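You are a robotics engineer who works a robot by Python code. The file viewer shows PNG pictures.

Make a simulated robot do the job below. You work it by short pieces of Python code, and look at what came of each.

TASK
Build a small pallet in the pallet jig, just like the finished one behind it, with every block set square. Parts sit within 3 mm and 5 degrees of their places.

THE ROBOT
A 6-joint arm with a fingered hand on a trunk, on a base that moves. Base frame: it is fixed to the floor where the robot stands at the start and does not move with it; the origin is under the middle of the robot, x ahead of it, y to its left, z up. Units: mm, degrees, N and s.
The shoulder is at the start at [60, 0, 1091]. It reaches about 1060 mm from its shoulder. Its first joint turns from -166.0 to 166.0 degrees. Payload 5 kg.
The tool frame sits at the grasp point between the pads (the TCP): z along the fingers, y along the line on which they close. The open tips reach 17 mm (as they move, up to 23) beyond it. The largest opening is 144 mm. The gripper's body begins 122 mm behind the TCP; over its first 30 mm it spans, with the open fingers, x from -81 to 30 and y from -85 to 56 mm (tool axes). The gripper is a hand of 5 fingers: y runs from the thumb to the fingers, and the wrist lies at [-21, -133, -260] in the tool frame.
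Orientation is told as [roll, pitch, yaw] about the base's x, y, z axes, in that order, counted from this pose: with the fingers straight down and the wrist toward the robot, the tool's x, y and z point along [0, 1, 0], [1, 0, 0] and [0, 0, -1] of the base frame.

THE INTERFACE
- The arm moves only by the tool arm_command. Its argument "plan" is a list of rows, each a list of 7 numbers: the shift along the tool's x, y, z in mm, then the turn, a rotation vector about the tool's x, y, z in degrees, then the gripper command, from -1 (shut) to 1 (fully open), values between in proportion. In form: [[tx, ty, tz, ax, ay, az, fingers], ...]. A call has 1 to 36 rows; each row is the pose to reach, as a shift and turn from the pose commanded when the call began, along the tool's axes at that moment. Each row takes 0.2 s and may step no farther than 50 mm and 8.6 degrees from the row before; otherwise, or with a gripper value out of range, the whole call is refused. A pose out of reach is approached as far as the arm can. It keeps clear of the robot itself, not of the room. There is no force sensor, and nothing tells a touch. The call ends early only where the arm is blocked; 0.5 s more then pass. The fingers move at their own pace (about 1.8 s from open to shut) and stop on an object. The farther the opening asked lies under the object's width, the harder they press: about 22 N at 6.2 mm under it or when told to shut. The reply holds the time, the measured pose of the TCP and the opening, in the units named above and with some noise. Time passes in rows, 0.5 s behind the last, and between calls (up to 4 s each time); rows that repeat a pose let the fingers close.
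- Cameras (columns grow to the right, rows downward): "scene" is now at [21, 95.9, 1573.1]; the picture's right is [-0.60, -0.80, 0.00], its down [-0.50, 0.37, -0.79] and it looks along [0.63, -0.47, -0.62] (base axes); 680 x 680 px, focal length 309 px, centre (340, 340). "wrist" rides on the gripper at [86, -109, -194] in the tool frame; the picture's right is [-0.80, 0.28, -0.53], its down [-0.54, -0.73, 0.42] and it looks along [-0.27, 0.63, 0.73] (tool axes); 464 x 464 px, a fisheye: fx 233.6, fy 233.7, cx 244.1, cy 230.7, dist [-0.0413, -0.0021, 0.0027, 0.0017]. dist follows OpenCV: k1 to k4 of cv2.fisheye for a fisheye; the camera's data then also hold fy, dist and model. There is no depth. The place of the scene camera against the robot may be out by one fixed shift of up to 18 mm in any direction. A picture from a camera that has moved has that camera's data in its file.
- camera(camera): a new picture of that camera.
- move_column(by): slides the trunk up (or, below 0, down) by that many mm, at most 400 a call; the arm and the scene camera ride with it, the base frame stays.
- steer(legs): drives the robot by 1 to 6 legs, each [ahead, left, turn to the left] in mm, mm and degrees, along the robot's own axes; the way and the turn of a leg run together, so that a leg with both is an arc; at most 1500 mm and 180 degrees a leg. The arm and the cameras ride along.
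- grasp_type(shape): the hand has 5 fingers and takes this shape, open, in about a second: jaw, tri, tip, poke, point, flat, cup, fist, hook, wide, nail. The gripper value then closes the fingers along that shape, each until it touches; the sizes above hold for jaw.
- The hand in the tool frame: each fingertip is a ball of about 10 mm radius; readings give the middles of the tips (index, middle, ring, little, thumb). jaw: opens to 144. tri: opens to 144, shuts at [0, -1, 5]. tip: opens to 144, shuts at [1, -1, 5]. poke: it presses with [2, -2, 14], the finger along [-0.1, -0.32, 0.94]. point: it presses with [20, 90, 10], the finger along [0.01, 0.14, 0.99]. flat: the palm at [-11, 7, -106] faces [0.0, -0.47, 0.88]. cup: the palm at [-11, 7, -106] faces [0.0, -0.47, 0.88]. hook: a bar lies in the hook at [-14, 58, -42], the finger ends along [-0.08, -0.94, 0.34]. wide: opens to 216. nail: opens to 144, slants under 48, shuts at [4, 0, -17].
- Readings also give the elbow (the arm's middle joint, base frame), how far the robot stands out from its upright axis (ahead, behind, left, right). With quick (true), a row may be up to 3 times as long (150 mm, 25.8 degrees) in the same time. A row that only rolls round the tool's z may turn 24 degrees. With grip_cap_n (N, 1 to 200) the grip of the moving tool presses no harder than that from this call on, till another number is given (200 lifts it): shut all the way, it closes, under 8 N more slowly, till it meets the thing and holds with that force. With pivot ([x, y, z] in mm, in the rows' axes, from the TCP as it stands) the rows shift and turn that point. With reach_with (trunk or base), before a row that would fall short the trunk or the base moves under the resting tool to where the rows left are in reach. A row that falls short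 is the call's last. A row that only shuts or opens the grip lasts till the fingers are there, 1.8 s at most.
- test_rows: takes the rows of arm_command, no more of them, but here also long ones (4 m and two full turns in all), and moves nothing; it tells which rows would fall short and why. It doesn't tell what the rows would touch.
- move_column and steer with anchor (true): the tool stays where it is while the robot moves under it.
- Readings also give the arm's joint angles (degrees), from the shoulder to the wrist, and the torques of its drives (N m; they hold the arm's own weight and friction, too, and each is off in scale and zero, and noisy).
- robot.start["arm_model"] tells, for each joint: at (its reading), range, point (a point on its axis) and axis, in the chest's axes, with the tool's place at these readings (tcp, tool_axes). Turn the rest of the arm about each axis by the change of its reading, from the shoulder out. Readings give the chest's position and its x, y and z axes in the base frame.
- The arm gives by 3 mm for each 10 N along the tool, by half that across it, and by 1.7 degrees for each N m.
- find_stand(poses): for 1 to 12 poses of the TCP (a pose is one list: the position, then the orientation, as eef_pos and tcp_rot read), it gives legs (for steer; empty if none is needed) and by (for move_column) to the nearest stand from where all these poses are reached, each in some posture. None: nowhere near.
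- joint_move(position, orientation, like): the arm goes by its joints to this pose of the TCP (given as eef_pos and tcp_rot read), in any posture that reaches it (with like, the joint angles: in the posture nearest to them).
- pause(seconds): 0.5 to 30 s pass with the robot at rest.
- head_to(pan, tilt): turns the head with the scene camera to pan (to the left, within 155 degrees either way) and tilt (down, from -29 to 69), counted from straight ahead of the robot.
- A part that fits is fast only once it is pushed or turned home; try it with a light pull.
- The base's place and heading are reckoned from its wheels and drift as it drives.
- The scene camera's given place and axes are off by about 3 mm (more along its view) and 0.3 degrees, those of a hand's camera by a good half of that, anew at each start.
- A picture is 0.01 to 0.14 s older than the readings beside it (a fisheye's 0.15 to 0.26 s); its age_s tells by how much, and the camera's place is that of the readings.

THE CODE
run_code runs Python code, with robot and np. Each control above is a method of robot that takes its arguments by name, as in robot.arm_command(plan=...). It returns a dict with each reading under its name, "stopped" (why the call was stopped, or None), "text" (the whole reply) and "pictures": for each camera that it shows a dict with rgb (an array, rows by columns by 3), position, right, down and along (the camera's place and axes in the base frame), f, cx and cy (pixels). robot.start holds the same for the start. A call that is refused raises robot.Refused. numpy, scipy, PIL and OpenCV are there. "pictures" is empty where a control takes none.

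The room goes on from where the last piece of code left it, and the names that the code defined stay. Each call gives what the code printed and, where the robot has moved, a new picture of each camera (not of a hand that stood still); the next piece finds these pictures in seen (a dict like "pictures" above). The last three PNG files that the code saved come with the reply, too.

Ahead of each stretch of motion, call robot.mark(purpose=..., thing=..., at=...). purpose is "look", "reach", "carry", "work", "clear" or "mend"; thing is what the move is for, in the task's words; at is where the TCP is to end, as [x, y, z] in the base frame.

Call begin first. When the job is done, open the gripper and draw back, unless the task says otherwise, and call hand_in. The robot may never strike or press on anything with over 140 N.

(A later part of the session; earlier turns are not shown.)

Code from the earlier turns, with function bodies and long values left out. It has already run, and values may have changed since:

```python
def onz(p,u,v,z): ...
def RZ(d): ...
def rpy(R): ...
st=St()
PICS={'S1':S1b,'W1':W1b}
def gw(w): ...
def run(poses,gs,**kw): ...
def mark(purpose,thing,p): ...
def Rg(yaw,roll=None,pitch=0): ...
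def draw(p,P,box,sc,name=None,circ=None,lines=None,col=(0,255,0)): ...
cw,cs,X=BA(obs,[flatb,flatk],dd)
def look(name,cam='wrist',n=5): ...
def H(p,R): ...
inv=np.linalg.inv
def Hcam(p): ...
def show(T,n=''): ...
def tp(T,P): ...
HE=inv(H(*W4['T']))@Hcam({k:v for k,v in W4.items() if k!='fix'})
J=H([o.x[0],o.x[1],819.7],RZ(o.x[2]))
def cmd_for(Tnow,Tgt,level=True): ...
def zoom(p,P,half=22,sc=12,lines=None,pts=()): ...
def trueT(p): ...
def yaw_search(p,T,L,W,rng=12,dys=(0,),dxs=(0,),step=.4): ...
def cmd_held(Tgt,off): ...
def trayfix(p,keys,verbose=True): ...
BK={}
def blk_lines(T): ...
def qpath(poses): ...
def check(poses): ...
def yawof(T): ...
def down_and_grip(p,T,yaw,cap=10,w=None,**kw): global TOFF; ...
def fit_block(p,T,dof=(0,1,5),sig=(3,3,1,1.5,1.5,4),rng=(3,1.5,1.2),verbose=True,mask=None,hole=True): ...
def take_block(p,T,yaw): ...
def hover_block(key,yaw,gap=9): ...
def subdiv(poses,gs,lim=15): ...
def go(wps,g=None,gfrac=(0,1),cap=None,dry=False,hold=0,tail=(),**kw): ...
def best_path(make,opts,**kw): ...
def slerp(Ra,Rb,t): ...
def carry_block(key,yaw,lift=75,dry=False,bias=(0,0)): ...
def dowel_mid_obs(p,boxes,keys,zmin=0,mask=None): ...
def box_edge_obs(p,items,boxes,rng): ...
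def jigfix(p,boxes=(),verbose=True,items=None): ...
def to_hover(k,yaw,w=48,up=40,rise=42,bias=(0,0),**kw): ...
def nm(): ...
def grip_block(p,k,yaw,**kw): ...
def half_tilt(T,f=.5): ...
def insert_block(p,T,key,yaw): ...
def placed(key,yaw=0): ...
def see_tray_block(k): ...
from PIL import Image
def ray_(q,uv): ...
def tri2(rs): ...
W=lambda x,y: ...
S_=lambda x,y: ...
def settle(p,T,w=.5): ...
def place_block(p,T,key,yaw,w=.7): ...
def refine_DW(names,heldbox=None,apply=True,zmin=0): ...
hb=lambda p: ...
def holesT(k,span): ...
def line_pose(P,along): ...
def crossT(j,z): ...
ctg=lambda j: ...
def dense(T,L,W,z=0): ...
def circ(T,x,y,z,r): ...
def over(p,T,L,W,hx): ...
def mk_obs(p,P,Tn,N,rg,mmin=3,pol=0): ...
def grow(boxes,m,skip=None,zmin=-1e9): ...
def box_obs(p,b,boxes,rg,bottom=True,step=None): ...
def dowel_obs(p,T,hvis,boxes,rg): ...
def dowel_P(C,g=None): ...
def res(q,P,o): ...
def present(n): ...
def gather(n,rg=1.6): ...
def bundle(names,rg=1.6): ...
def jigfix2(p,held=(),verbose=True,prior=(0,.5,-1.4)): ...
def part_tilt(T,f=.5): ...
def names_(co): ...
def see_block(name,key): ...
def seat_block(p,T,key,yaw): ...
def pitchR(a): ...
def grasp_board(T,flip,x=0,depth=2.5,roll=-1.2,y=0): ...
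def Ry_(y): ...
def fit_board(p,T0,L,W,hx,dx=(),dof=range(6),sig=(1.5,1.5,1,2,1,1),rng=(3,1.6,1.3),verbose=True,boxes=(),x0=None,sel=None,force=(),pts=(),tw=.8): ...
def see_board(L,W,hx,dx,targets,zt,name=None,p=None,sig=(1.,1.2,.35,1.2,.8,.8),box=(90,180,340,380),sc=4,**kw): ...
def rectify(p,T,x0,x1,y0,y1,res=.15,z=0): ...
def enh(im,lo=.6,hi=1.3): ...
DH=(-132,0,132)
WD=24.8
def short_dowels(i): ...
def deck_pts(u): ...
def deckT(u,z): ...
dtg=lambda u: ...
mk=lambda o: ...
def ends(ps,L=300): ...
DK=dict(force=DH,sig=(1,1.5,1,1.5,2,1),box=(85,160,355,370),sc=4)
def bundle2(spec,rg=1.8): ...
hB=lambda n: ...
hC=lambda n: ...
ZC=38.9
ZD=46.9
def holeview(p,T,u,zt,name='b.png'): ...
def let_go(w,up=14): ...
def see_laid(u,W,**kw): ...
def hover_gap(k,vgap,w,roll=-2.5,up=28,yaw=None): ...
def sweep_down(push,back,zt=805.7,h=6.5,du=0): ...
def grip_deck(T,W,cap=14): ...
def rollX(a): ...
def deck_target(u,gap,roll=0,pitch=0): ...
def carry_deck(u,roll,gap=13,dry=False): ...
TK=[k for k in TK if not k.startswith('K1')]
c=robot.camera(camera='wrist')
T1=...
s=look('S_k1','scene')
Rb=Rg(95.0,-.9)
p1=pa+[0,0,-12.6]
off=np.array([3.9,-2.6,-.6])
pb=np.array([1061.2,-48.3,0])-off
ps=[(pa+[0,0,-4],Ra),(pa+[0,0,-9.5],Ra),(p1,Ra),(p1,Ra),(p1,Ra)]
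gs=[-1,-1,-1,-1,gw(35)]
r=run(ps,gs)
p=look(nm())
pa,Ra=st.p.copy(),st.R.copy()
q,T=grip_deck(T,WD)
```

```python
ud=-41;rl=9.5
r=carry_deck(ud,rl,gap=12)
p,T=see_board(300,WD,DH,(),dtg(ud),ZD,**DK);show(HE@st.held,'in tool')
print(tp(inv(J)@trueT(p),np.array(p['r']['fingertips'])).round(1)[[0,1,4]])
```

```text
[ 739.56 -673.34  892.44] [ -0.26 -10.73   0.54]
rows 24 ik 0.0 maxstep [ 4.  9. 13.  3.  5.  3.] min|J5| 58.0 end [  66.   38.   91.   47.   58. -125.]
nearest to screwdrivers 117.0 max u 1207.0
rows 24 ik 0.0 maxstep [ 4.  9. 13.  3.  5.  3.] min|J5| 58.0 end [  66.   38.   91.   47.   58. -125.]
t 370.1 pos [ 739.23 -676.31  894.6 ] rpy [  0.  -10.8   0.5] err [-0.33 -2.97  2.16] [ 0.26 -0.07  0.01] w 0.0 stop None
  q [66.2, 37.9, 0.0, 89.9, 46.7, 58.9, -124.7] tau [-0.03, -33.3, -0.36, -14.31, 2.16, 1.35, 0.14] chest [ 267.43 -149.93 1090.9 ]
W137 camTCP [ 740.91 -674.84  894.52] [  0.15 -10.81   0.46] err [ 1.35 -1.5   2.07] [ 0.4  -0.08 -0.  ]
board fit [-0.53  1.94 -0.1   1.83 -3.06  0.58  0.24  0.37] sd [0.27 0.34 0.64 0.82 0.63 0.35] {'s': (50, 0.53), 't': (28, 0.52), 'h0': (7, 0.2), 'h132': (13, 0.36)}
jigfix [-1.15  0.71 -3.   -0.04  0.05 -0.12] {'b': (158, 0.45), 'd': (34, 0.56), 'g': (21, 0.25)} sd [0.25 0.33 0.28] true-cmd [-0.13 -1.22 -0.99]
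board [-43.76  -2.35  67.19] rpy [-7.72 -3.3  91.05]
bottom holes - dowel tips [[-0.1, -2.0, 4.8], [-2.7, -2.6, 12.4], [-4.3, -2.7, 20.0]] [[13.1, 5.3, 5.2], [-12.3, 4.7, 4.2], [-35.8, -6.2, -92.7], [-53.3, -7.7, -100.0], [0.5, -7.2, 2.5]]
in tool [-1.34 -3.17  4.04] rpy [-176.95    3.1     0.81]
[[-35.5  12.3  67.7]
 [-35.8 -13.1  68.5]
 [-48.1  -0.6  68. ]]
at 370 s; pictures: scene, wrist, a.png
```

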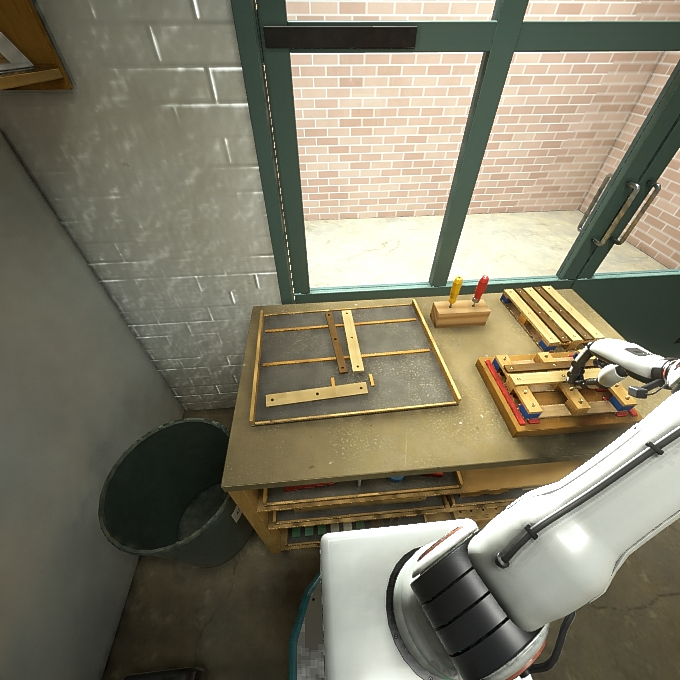

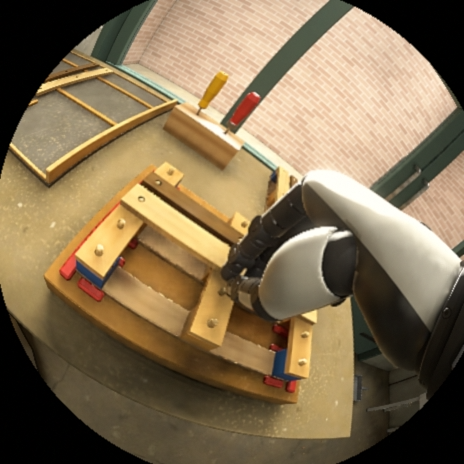

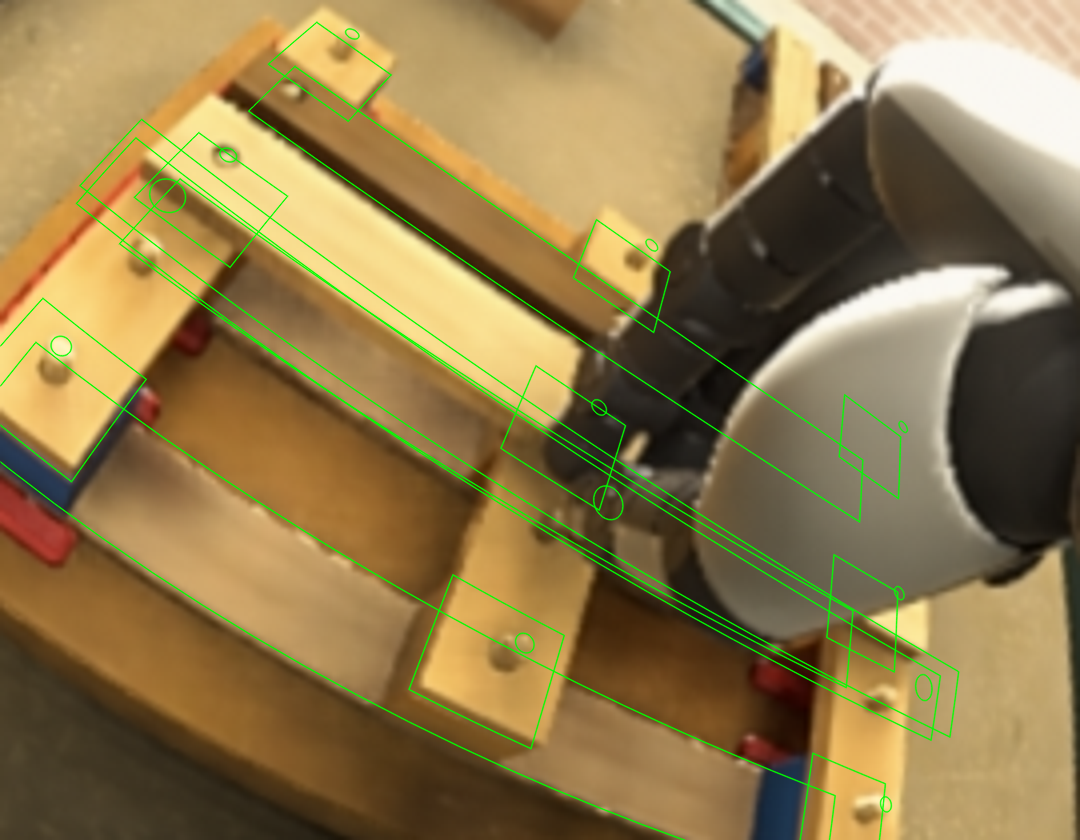

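```python
print(st.r['text'])
for k in ['W116','W117','W118','W120','W123','W124','W125','W131','W132','W133','W135','W136']:
    pp=PICS[k];print(k,pp['r']['text'][:0],{a:pp['r'][a] for a in pp['r'] if 'open' in a or 'grip' in a or 'width' in a}, np.round(trueT(pp)[:3,3],1), rpy(trueT(pp)[:3,:3]))
s=look('S_k2','scene');draw(s,[],(290,285,390,385),9,'a.png')
```

```text
time_s: 370.1
eef_pos: [510.7, -862.0, 894.6]
tcp_rot: [0.0, -10.8, -16.4]
gripper_width: 0.0
shape: tri
fingertips: [[13.1, 5.3, 5.2], [-12.3, 4.7, 4.2], [-35.8, -6.2, -92.7], [-53.3, -7.7, -100.0], [0.5, -7.2, 2.5]]
joint angles: [66.2, 37.9, 0.0, 89.9, 46.7, 58.9, -124.7]
joint torques: [-0.03, -33.3, -0.36, -14.31, 2.16, 1.35, 0.14]
elbow: [298.7, -484.6, 1346.4]
joints allow a turn about the tool's z of: [50.0, -60.0]
trunk travel left (down, up): [-500.0, 90.0]
robot x, y, heading: [209.2, -219.8, -17.4]
stands out: [537.0, 319.0, 319.0, 612.0]
chest position: [212.3, -221.2, 1090.9]
chest axes: [[0.9534, -0.3017, -0.0006], [0.3017, 0.9534, 0.0013], [0.0002, -0.0014, 1.0]]
head pan, tilt: [-5.1, 44.9]
W116  {'gripper_width': 33.1} [1063.  -170.6  808.3] [ -0.04  -0.9  -90.52]
W117  {'gripper_width': 19.8} [1061.5 -173.1  809.9] [ -0.07  -1.04 -93.21]
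W118  {'gripper_width': 19.4} [ 820.8 -675.5  889.3] [ 0.06 -1.05 -0.92]
W120  {'gripper_width': 19.4} [ 823.5 -675.7  875.4] [-0.76 -0.88 -0.87]
W123  {'gripper_width': 45.0} [1059.6    6.2  809.8] [ 0.09 -2.51 90.72]
W124  {'gripper_width': 32.3} [1059.7    6.4  810.3] [ 0.08 -2.5  90.75]
W125  {'gripper_width': 31.2} [ 778.8 -674.2  890. ] [  0.4  -10.33  -2.04]
W131  {'gripper_width': 36.2} [1061.   -48.9  811.7] [ 0.24 -1.3  90.45]
W132  {'gripper_width': 18.0} [1061.   -48.8  812.5] [ 0.19 -1.29 90.42]
W133  {'gripper_width': 11.8} [1062.1  -49.7  830.7] [ 0.15 -1.27 90.45]
W135  {'gripper_width': 34.8} [1061.6  -48.6  810.5] [-0.04 -1.16 94.93]
W136  {'gripper_width': 22.5} [1060.   -48.3  809. ] [-0.05 -1.23 94.91]
at 370 s; pictures: a.png
```

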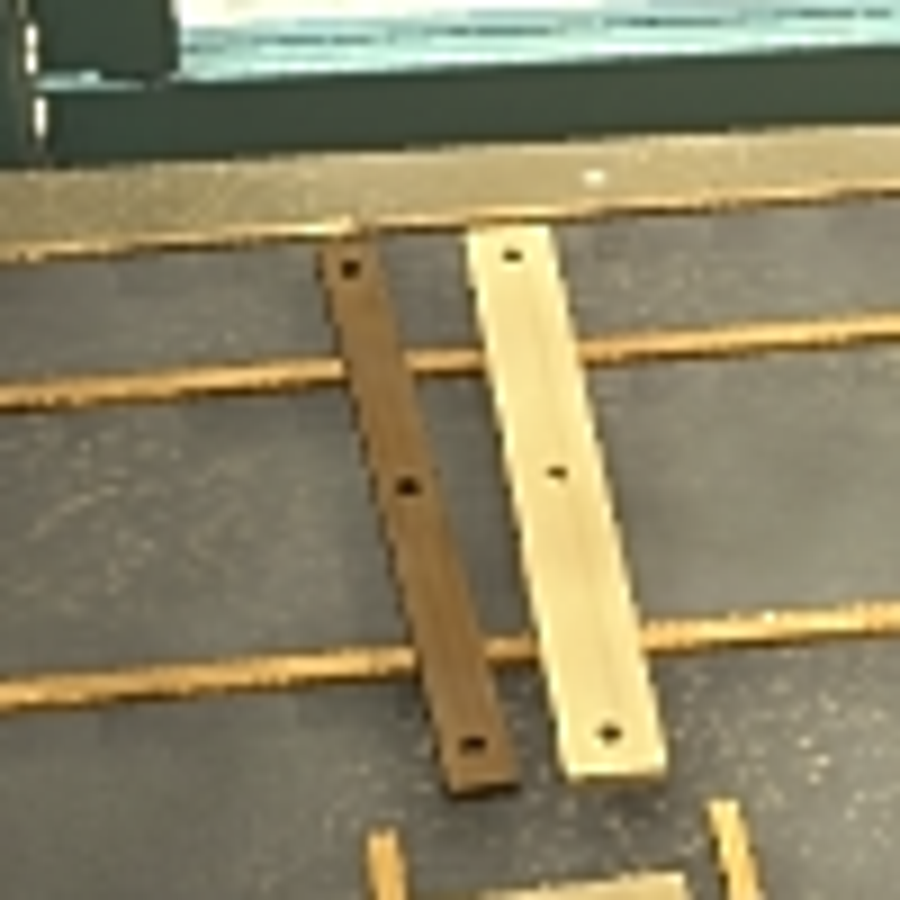

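```python
s=PICS['S_k2']
px=lambda x,y:(290+x/9-.5+1/18,285+y/9-.5+1/18)
d2=np.array([onz(s,px(*a),805.) for a in[(610,733),(557,471),(513,255)]]);k1=np.array([onz(s,px(*a),805.) for a in[(473,743),(407,486),(350,268)]])
ref=np.array([X['D2n'],X['D2m'],X['D2f']]);print(d2-ref);k1=k1-(d2-ref);print(k1)
yw=np.degrees(np.arctan2(*(k1[2]-k1[0])[[1,0]]));c=k1.mean(0);print(c,yw)
BK['K1']=H([c[0],c[1],805.03],RZ(yw))
```

```text
Traceback (most recent call last):
  File "code181", line 3, in <module>
    d2=np.array([onz(s,px(*a),805.) for a in[(610,733),(557,471),(513,255)]]);k1=np.array([onz(s,px(*a),805.) for a in[(473,743),(407,486),(350,268)]])
                 ~~~^^^^^^^^^^^^^^^
TypeError: onz() missing 1 required positional argument: 'z'
at 370 s; pictures: none, as the robot has not moved
```

```python
d2=np.array([onz(s,*px(*a),805.) for a in[(610,733),(557,471),(513,255)]]);k1=np.array([onz(s,*px(*a),805.) for a in[(473,743),(407,486),(350,268)]])
ref=np.array([X['D2n'],X['D2m'],X['D2f']]);print(d2-ref);k1=k1-(d2-ref);print(k1)
yw=np.degrees(np.arctan2(*(k1[2]-k1[0])[[1,0]]));c=k1.mean(0);print(c,yw)
BK['K1']=H([c[0],c[1],805.03],RZ(yw))
```

```text
[[  5.29 -13.19  -0.03]
 [  7.41 -13.25  -0.07]
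 [  6.89 -13.1   -0.07]]
[[ 929.65  -59.41  805.03]
 [1058.95  -47.47  805.07]
 [1191.82  -35.23  805.07]]
[1060.14  -47.37  805.05] 5.269172191068062
at 370 s; pictures: none, as the robot has not moved
```

```python
_mark=mark
mark=lambda purpose,thing,p:_mark('mend',thing,p)
try: p=hover_gap('K1',-76.0,35,roll=-1.,up=22,yaw=93.5)
finally: mark=_mark
T=BK['K1']@H([0,0,0],RZ(180));T=yaw_search(p,T,300,WD,rng=2,dys=np.arange(-3,3.1,1),dxs=(-2,0,2));T=fit_board(p,T,300,WD,DH,dof=(0,1,5),sig=(3,3,1,1,1,2),force=(132,-132));show(T,'K1')
draw(p,[],(85,160,355,370),4,'b.png',lines=[dense(T,300,WD)]+[circ(T,x,0,0,4.5) for x in DH])
```

```text
rows 22 ik 0.0 maxstep [ 4.  7. 10.  3.  4.  2.] min|J5| 59.0 end [   2.   73.   31.    8.   99. -134.]
t 375.2 pos [1055.17  -47.82  833.3 ] rpy [ 0.1 -1.4 93.3] err [ 1.3  -2.19  2.59] [ 0.39  0.12 -0.2 ] w 36.5 stop None
  q [2.1, 73.1, 0.0, 31.4, 8.1, 98.9, -134.1] tau [-0.12, -40.92, -0.1, -15.25, 2.57, 1.55, 0.02] chest [ 268.21 -148.02 1090.7 ]
W138 camTCP [1055.51  -45.46  833.24] [ 0.15 -1.38 93.25] err [1.64 0.17 2.54] [ 0.37  0.17 -0.25]
fix [ 0.58 -0.56 -1.17 -0.02 -0.05  0.09] res px [0.19 0.21 0.08 0.31 0.16 0.1 ]
['D3r', 'D3m', 'D3l', 'D2n', 'D2m', 'D2f'] true-cmd [ 2.23 -0.35  1.41]
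[[1042.66  -18.19  827.22]
 [1067.86  -17.44  827.66]
 [1059.6   -75.11  826.92]] [[11.8, 28.4, 5.6], [-13.4, 27.7, 5.1], [-34.6, -9.5, -79.4], [-51.1, -10.7, -88.6], [-1.8, -29.4, 4.5]]
search [ 3.52 -0.    0.    1.  ]
board fit [ 0.12 -0.28 -0.17  0.08 -0.18] sd [0.1  0.08 0.05] {'s': (69, 0.15), 't': (28, 0.15), 'h-132': (16, 0.06), 'h132': (16, 0.08)}
K1 [1060.09  -48.1   805.03] rpy [   0.     0.  -174.9]
at 375 s; pictures: scene, wrist, a.png, b.png
```

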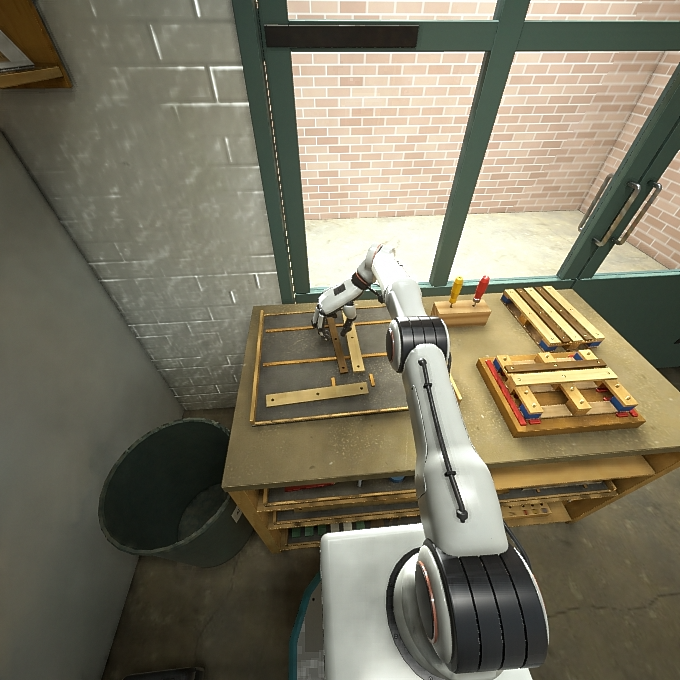

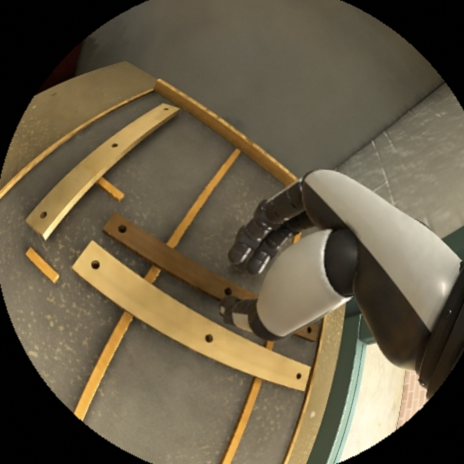

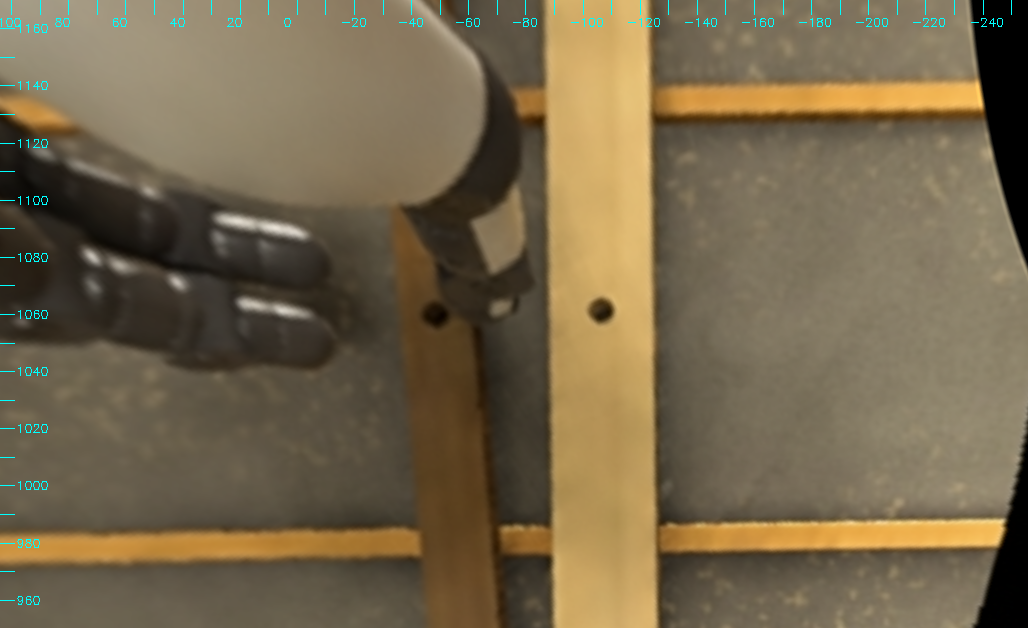

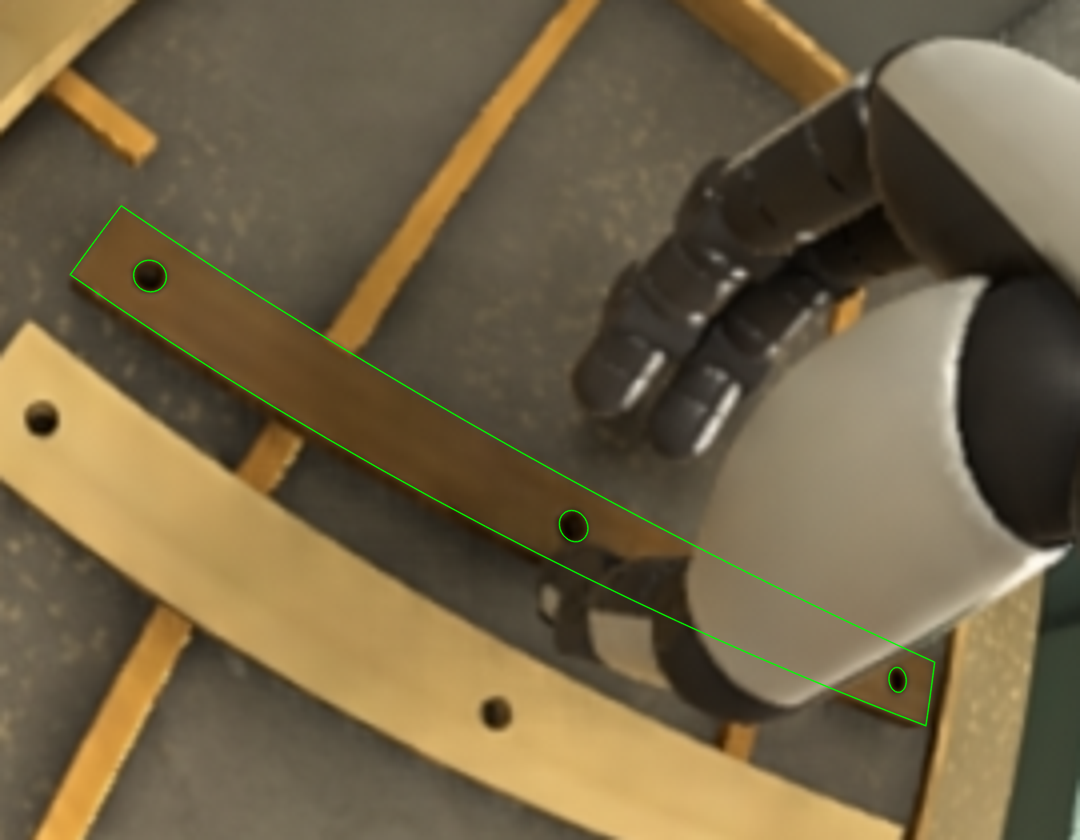

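```python
pa,Ra=st.p.copy(),st.R.copy();pb=np.array([1056.3,-45.3,807.0]);mark('mend',st.thing,pb)
ps=[(pa+(pb-pa)*np.array([min(1,f*1.6)]*2+[f]),Ra) for f in(.25,.6,.87,1,1,1)]
assert check(ps);r=run(ps,[st.g]*len(ps))
p=look(nm());trayfix(p,TK);st.tips=tp(trueT(p),np.array(r['fingertips'])[[0,1,4]]);print(st.tips,trueT(p)[:3,3])
T2=fit_board(p,T,300,WD,DH,sig=(3,3,3,3,2,2),force=DH);show(T2,'K1 free fit');show(HE@inv(Hcam(p))@T2,'in tool')
draw(p,[],(85,160,355,370),4,'b.png',lines=[dense(T2,300,WD)]+[circ(T2,x,0,0,4.5) for x in DH])
```

```text
rows 6 ik 0.0 maxstep [0. 1. 1. 0. 1. 0.] min|J5| 98.0 end [   2.   76.   29.    8.   98. -134.]
t 376.5 pos [1058.59  -47.73  809.  ] rpy [ 0.1 -1.4 93.3] err [ 2.29 -2.43  2.  ] [ 0.39  0.12 -0.2 ] w 36.5 stop None
  q [2.1, 77.5, 0.0, 26.6, 7.9, 99.3, -134.0] tau [0.03, -42.32, -0.35, -15.79, 2.54, 1.49, 0.08] chest [ 268.21 -148.02 1090.8 ]
W139 camTCP [1060.24  -45.96  808.15] [ 0.15 -1.34 93.3 ] err [ 3.94 -0.66  1.15] [ 0.33  0.17 -0.2 ]
fix [-0.22 -1.41 -1.14  0.02  0.    0.01] res px [0.34 0.19 0.12 0.38 0.17 0.14]
['D3r', 'D3m', 'D3l', 'D2n', 'D2m', 'D2f'] true-cmd [ 3.68 -1.99  0.06]
[[1046.54  -19.5   802.17]
 [1071.74  -18.75  802.58]
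 [1063.46  -76.42  801.86]] [1059.98  -47.29  807.06]
board fit [ 0.12  0.1  -0.2  -0.4   0.21 -0.13  0.16 -0.23] sd [0.12 0.13 0.2  0.72 0.11 0.07] {'s': (71, 0.15), 't': (28, 0.06), 'h-132': (16, 0.09), 'h0': (16, 0.07), 'h132': (16, 0.09)}
K1 free fit [1059.98  -48.21  804.83] rpy [  -0.4     0.21 -175.04]
in tool [ 0.05 -0.97  2.21] rpy [-179.04   -0.33   -1.66]
at 377 s; pictures: scene, wrist, b.png
```

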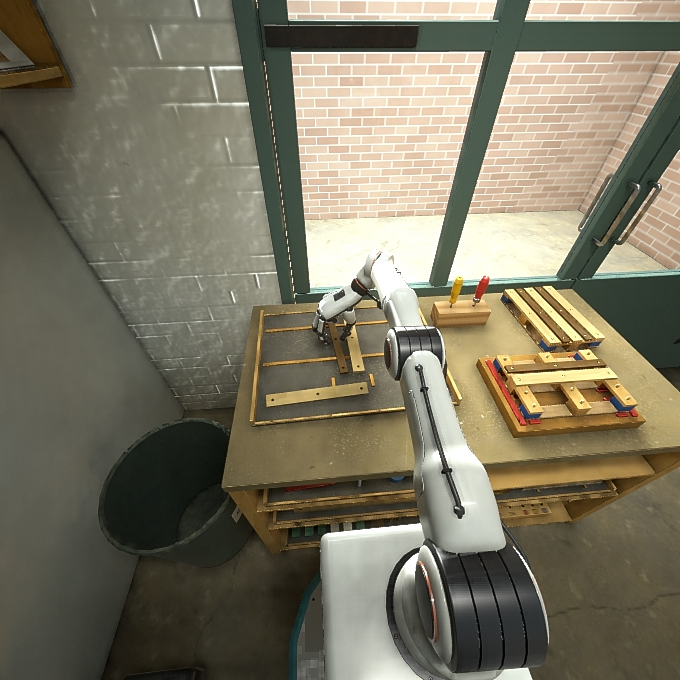

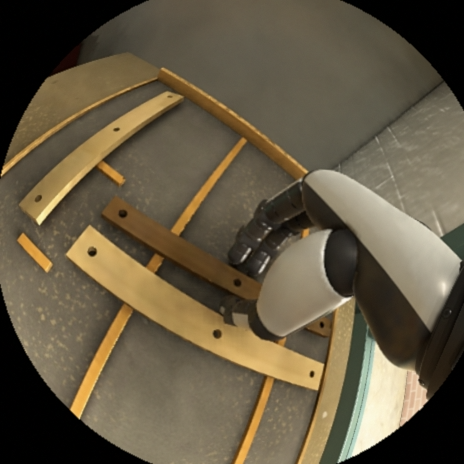

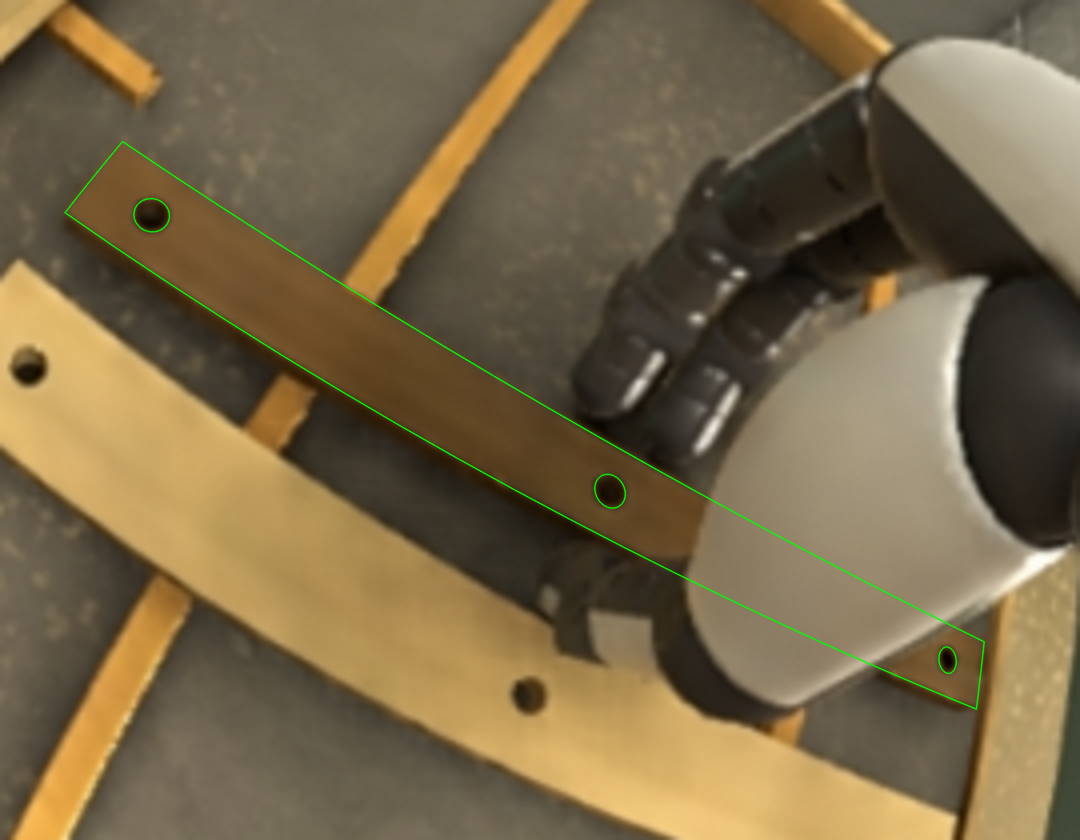

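```python
r=run([(st.p,st.R)]*3,[-1]*3,grip_cap_n=14);print(r['fingertips'])
q=look(nm());trayfix(q,TK);print(tp(trueT(q),np.array(r['fingertips'])[[0,1,4]]))
T=fit_board(q,T2,300,WD,DH,sig=(3,3,1,2,1,2),force=DH);st.held=inv(Hcam(q))@T;st.held0=st.held.copy();show(HE@st.held,'in tool');show(T,'K1')
draw(q,[],(85,160,355,370),4,'b.png',lines=[dense(T,300,WD)]+[circ(T,x,0,0,4.5) for x in DH])
```

```text
t 378.2 pos [1058.84  -47.86  809.3 ] rpy [ 0.1 -1.4 93.3] err [ 2.54 -2.56  2.3 ] [ 0.39  0.12 -0.2 ] w 20.3 stop None
  q [2.1, 77.5, 0.0, 26.6, 7.9, 99.3, -134.0] tau [0.08, -41.8, 0.02, -15.06, 2.51, 1.53, 0.19] chest [ 268.21 -148.02 1090.8 ]
[[11.7, 18.9, 6.0], [-12.3, 18.6, 5.8], [-35.3, -9.5, -86.4], [-51.2, -10.1, -94.7], [0.7, -22.5, 3.9]]
W140 camTCP [1060.43  -46.03  808.43] [ 0.11 -1.35 93.28] err [ 4.13 -0.73  1.43] [ 0.34  0.13 -0.21]
fix [-0.06 -1.38 -0.94  0.01 -0.02  0.04] res px [0.42 0.22 0.11 0.34 0.19 0.09]
['D3r', 'D3m', 'D3l', 'D2n', 'D2m', 'D2f'] true-cmd [ 4.08 -2.04  0.55]
[[1047.58  -29.02  802.02]
 [1071.56  -27.93  802.18]
 [1060.97  -69.75  803.12]]
board fit [ 0.06 -0.55  0.15 -0.53 -0.22 -1.74  0.13 -0.23] sd [0.13 0.14 0.21 0.7  0.12 0.08] {'s': (69, 0.08), 't': (26, 0.11), 'h-132': (16, 0.12), 'h0': (16, 0.19), 'h132': (16, 0.15)}
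in tool [ 0.52 -0.36  2.56] rpy [-179.57   -0.07    0.09]
K1 [1059.87  -47.67  804.99] rpy [  -0.93   -0.03 -176.77]
at 378 s; pictures: scene, wrist, b.png
```

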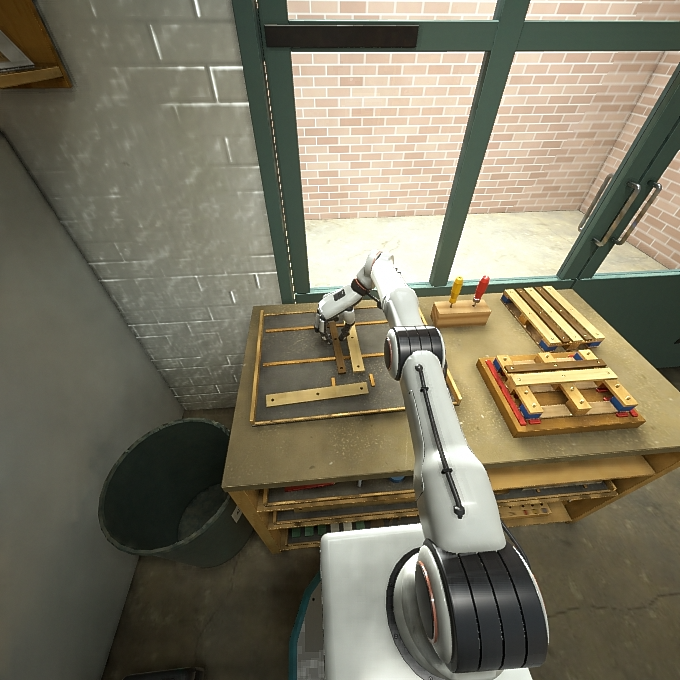

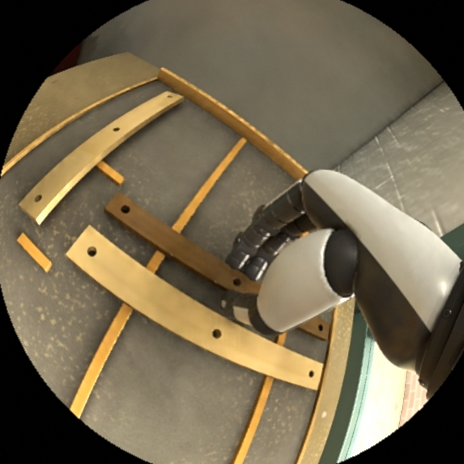

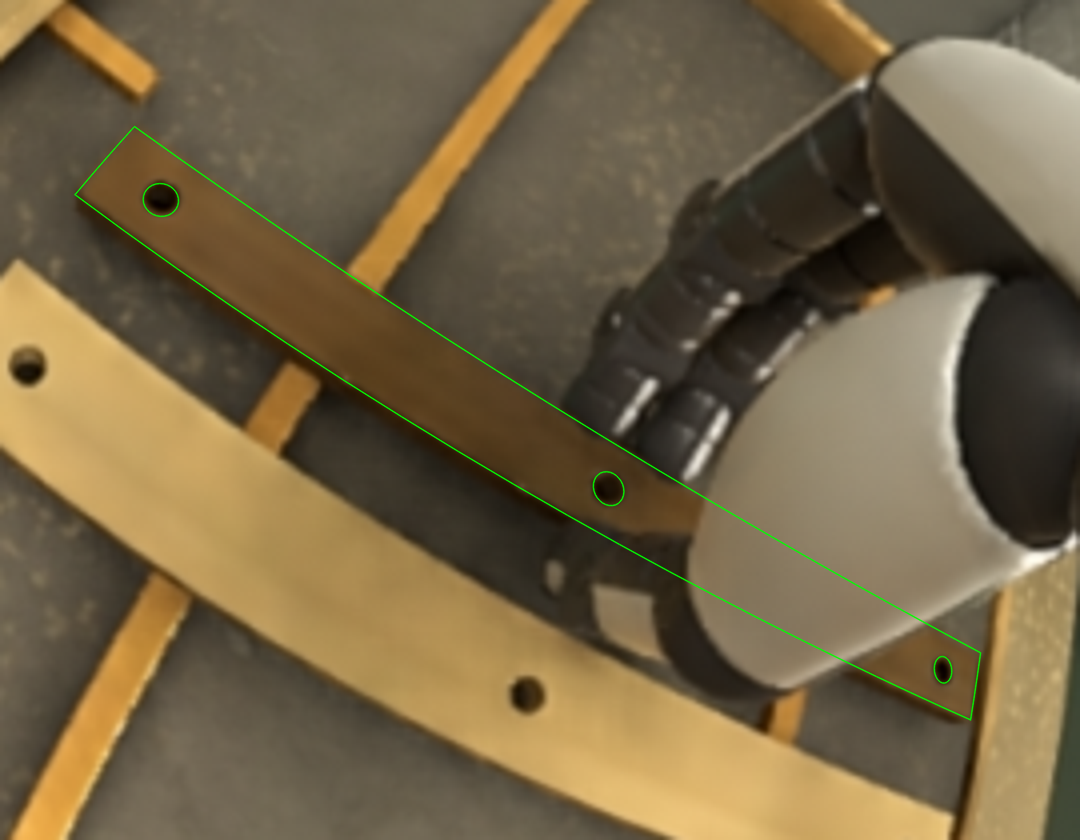

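```python
ud=-41;rl=10.5
pe,Re=cmd_held(deck_target(ud,13,rl),-np.array([.3,1.2,-2.8]));mark('carry',st.thing,pe-[0,0,13])
pa,Ra=st.p.copy(),st.R.copy();ps=[(pa+[0,0,z],Ra) for z in(2,7,14,18,18,18)];r=run(ps,[st.g]*6)
p=look(nm());T=fit_board(p,Hcam(p)@st.held0,300,WD,DH,sig=(1,1.5,1,2,2,1),force=DH);show(HE@inv(Hcam(p))@T,'in tool');print(r['fingertips'])
draw(p,[],(85,160,355,370),4,'b.png',lines=[dense(T,300,WD)]+[circ(T,x,0,0,4.5) for x in DH])
```

```text
t 379.6 pos [1060.15  -46.31  826.  ] rpy [ 0.1 -1.4 93.3] err [ 3.85 -1.01  1.  ] [ 0.39  0.12 -0.2 ] w 20.5 stop None
  q [2.0, 76.7, 0.0, 25.6, 6.9, 101.2, -133.6] tau [-0.13, -41.33, -0.22, -16.12, 2.54, 1.54, 0.07] chest [ 268.31 -147.99 1090.7 ]
W141 camTCP [1060.87  -45.15  825.8 ] [ 0.07 -1.25 93.23] err [4.57 0.15 0.8 ] [ 0.24  0.08 -0.27]
board fit [-0.14  0.2   0.16  1.85  0.15 -0.35  0.19 -0.19] sd [0.13 0.13 0.21 0.65 0.11 0.07] {'s': (73, 0.09), 't': (35, 0.09), 'h-132': (16, 0.1), 'h0': (16, 0.18), 'h132': (16, 0.12)}
in tool [ 0.38 -0.55  2.39] rpy [-177.72   -0.22    0.44]
[[11.7, 18.9, 6.0], [-11.9, 18.4, 5.4], [-36.6, -6.6, -91.7], [-52.5, -6.9, -99.9], [0.7, -22.5, 3.9]]
at 380 s; pictures: scene, wrist, b.png
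```

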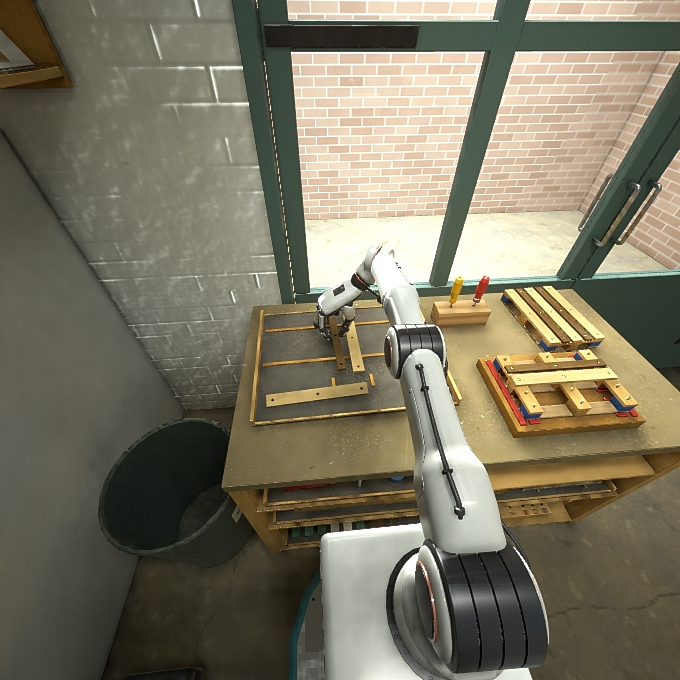

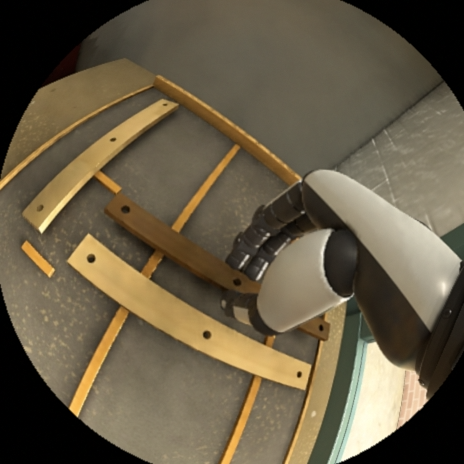

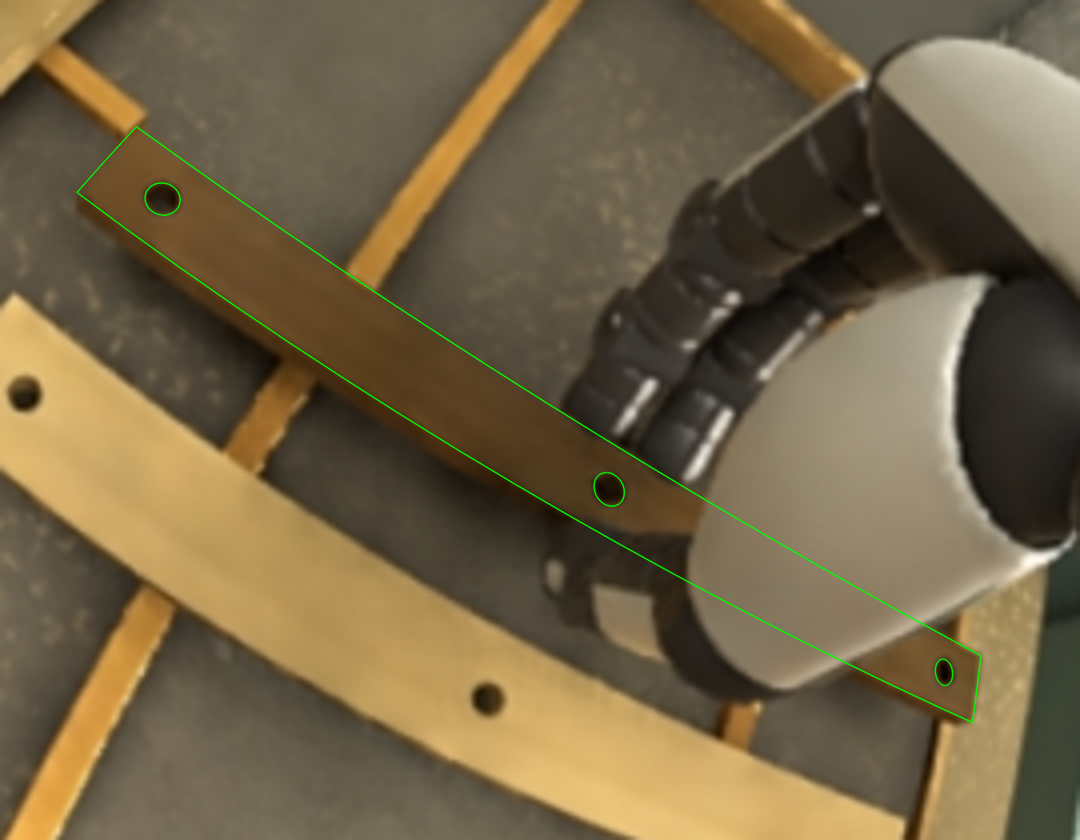

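```python
st.held=inv(Hcam(p))@T;st.held0=st.held.copy();rl=10
pe,Re=cmd_held(deck_target(ud,11,rl),-np.array([.3,.5,-2.0]));print(pe,rpy(Re))
mk=lambda o:[(st.p+[-4,-8,40],slerp(st.R,Re,.02)),(np.array([o[1],-330,915.]),slerp(st.R,Re,o[0])),(pe+[8,26,18],slerp(st.R,Re,.98)),(pe,Re)]
w=best_path(mk,[(f,a) for f in(.3,.45,.6) for a in(880,910)],blend=1.2);ps=go(w,blend=1.2,hold=3,dry=True);ends(ps)
r=go(w,blend=1.2,hold=3)
p,T=see_board(300,WD,DH,(),dtg(ud),ZD,**DK);show(HE@st.held,'in tool')
print(tp(inv(J)@trueT(p),np.array(p['r']['fingertips'])).round(1)[[0,1,4]])
```

```text
[ 739.08 -673.91  888.95] [  0.13 -12.28  -0.3 ]
rows 23 ik 0.0 maxstep [ 4.  7. 12.  3.  5.  2.] min|J5| 59.0 end [  67.   38.   91.   50.   59. -128.]
nearest to screwdrivers 117.0 max u 1204.0
rows 23 ik 0.0 maxstep [ 4.  7. 12.  3.  5.  2.] min|J5| 59.0 end [  67.   38.   91.   50.   59. -128.]
t 385.1 pos [ 739.94 -676.93  888.9 ] rpy [  0.5 -12.3  -0.5] err [ 0.86 -3.03 -0.05] [ 0.36 -0.02 -0.12] w 20.2 stop None
  q [66.8, 38.5, 0.0, 90.6, 49.5, 59.0, -127.0] tau [-0.68, -33.32, 0.1, -14.46, 2.34, 1.45, 0.02] chest [ 267.75 -150.98 1090.6 ]
W142 camTCP [ 740.98 -674.28  888.46] [  0.52 -12.27  -0.4 ] err [ 1.9  -0.37 -0.49] [ 0.39  0.01 -0.01]
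board fit [-0.55 -0.14 -0.48  0.6   0.25  1.61  0.23 -0.21] sd [0.12 0.13 0.21 0.63 0.11 0.07] {'s': (73, 0.1), 't': (34, 0.05), 'h-132': (16, 0.07), 'h0': (16, 0.15), 'h132': (16, 0.15)}
jigfix [ 0.02 -0.14 -2.52 -0.01  0.01 -0.04] {'b': (163, 0.55), 'd': (31, 0.57), 'g': (21, 0.23)} sd [0.25 0.33 0.28] true-cmd [ 1.82 -0.62 -3.03]
board [-39.78  -1.05  63.32] rpy [-9.38  0.13 91.65]
bottom holes - dowel tips [[5.5, -1.4, 8.8], [1.5, -1.8, 8.5], [-1.5, -1.6, 8.2]] [[11.4, 18.0, 6.8], [-11.9, 18.4, 5.4], [-35.1, -6.4, -93.4], [-52.5, -6.9, -99.9], [-1.1, -22.4, 3.5]]
in tool [-0.17 -0.44  2.88] rpy [-177.11   -0.4    -1.18]
[[-21.1  10.7  63.5]
 [-20.7 -12.6  64.7]
 [-61.1  -2.1  58. ]]
at 385 s; pictures: scene, wrist, a.png
```

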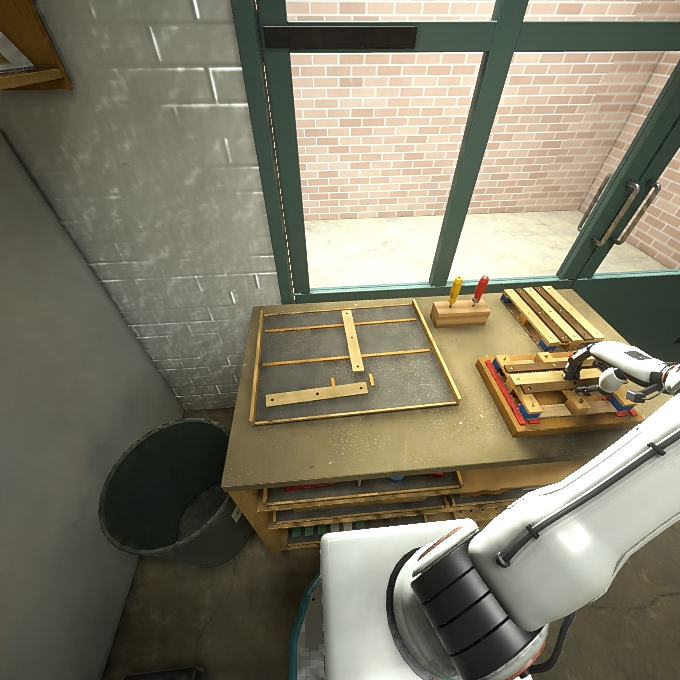

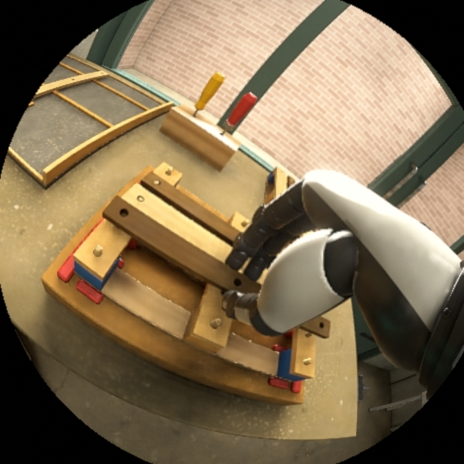

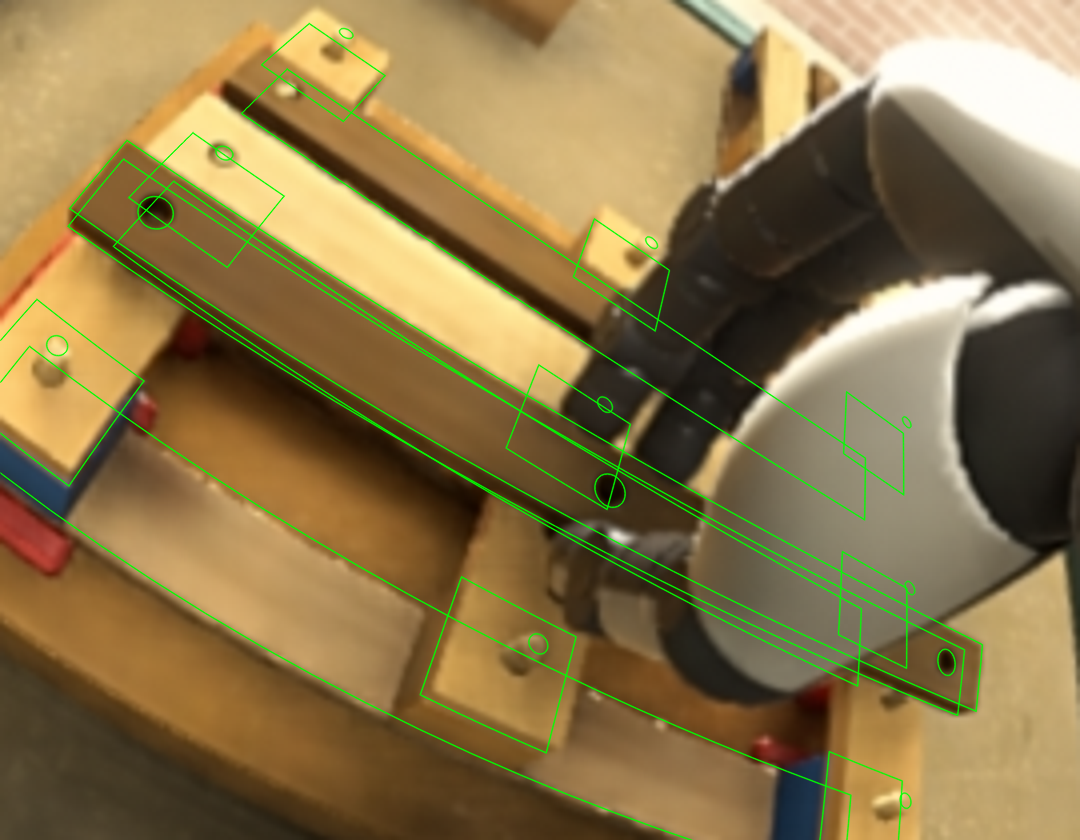

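```python
print(dtg(-41),dtg(-82),dtg(82))
rows=[]
for k in('W137','W129','W127'):
    pp=PICS[k]
    if k=='W137': jigfix2(pp,[])
    rows.append(np.hstack([zoom(pp,tp(J,[*t,43]),12,14,lines=[circ(J,*t,ZD,2.5),circ(J,*t,ZC,3.8)]) for x,t in dtg(-41)[::-1]]))
Image.fromarray(np.vstack(rows)).save('a.png')
```

```text
[(-132, array([ -40.13, -131.59])), (0, array([-40.01,   0.77])), (132, array([-40.81, 132.56]))] [(-132, array([ -81.83, -131.84])), (0, array([-81.35,   0.16])), (132, array([-80.87, 132.16]))] [(-132, array([  82.79, -132.04])), (0, array([82.6 , -0.04])), (132, array([ 82.4 , 131.96]))]
jigfix [-0.8   0.61 -2.97 -0.02  0.08 -0.13] {'b': (194, 0.51), 'd': (33, 0.41), 'g': (21, 0.33)} sd [0.25 0.32 0.27] true-cmd [ 0.11 -1.3  -1.05]
at 385 s; pictures: a.png
```

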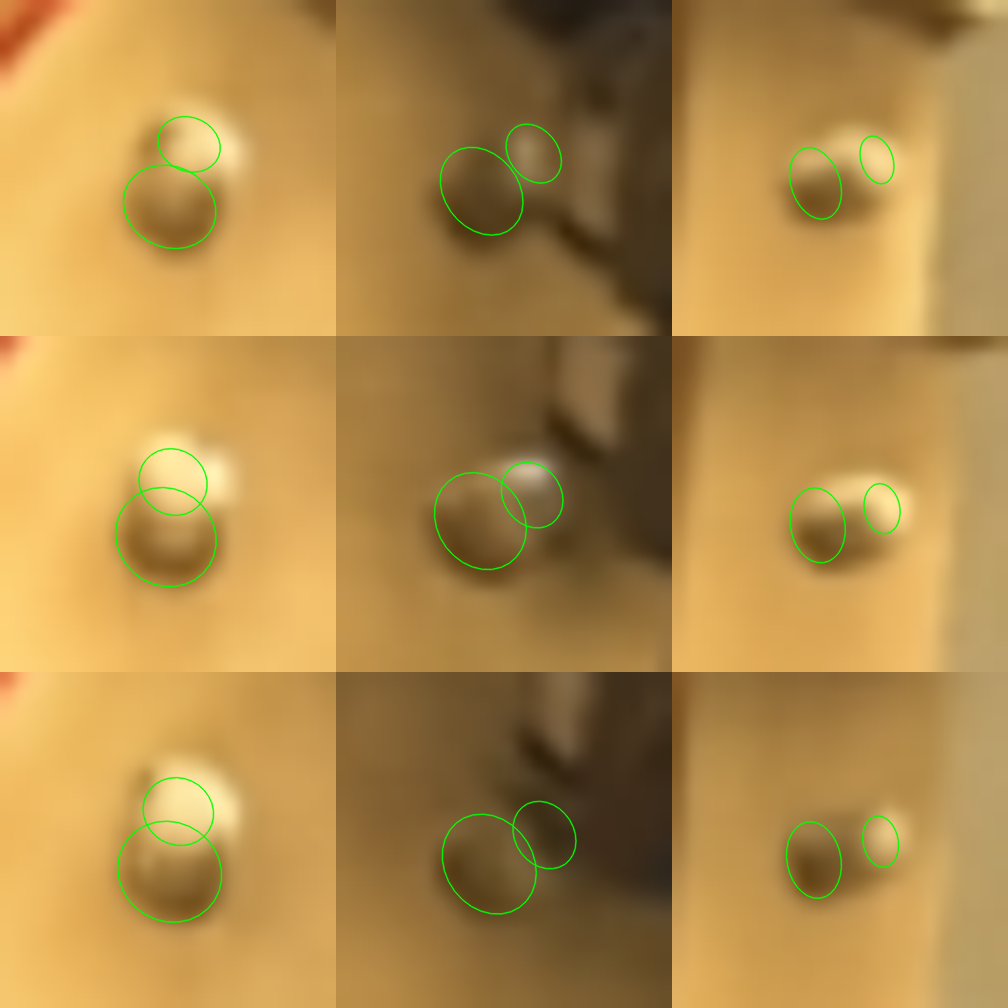

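```python
JM0=np.array([.4,0.])
go([cmd_for(settle(p,T,.6),deck_target(ud,2.0,10.2))],vmax=4,ease=False,hold=3)
p,T=see_board(300,WD,DH,(),dtg(ud),ZD,**DK);show(HE@st.held,'in tool')
print(tp(inv(J)@trueT(p),np.array(p['r']['fingertips'])).round(1)[[0,1,4]]);holeview(p,T,ud,ZD)
```

```text
rows 5 ik 0.0 maxstep [0. 1. 2. 2. 1. 1.] min|J5| 57.0 end [  67.   38.   94.   53.   57. -129.]
t 386.1 pos [ 738.18 -675.27  881.8 ] rpy [  0.7 -13.1  -2.1] err [ 0.08 -2.66  0.39] [ 0.41 -0.01 -0.17] w 17.0 stop None
  q [67.0, 38.2, 0.0, 92.7, 52.9, 57.3, -128.4] tau [0.64, -30.95, -0.67, -12.41, 1.7, 1.21, 0.05] chest [ 267.63 -150.92 1090.6 ]
W143 camTCP [ 737.97 -673.69  882.02] [  0.75 -13.22  -2.24] err [-0.14 -1.08  0.61] [ 0.45 -0.13 -0.3 ]
board fit [ 0.13 -1.13 -0.72  2.29  0.61 -1.57  0.12 -0.25] sd [0.13 0.14 0.2  0.6  0.11 0.08] {'s': (75, 0.07), 't': (36, 0.05), 'h-132': (16, 0.13), 'h0': (16, 0.16), 'h132': (16, 0.3)}
jigfix [ 1.32  1.66 -2.76 -0.05  0.07 -0.08] {'b': (151, 0.49), 'd': (29, 0.73), 'g': (20, 0.32)} sd [0.24 0.33 0.29] true-cmd [ 0.83  0.21 -2.25]
board [-40.69   1.7   56.51] rpy [-8.56 -0.22 86.62]
bottom holes - dowel tips [[-7.1, 1.5, 1.2], [0.5, 0.9, 1.7], [9.1, 0.9, 2.2]] [[12.1, 17.1, 5.3], [-12.6, 15.7, 6.1], [-35.4, -5.9, -93.0], [-51.3, -8.4, -100.4], [0.8, -19.1, 3.7]]
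in tool [0.5  0.55 3.16] rpy [-175.44   -0.92    1.96]
[[-23.8  12.9  58.3]
 [-25.6 -11.7  56.9]
 [-59.7   2.5  51.5]]
at 386 s; pictures: scene, wrist, a.png, b.png
```

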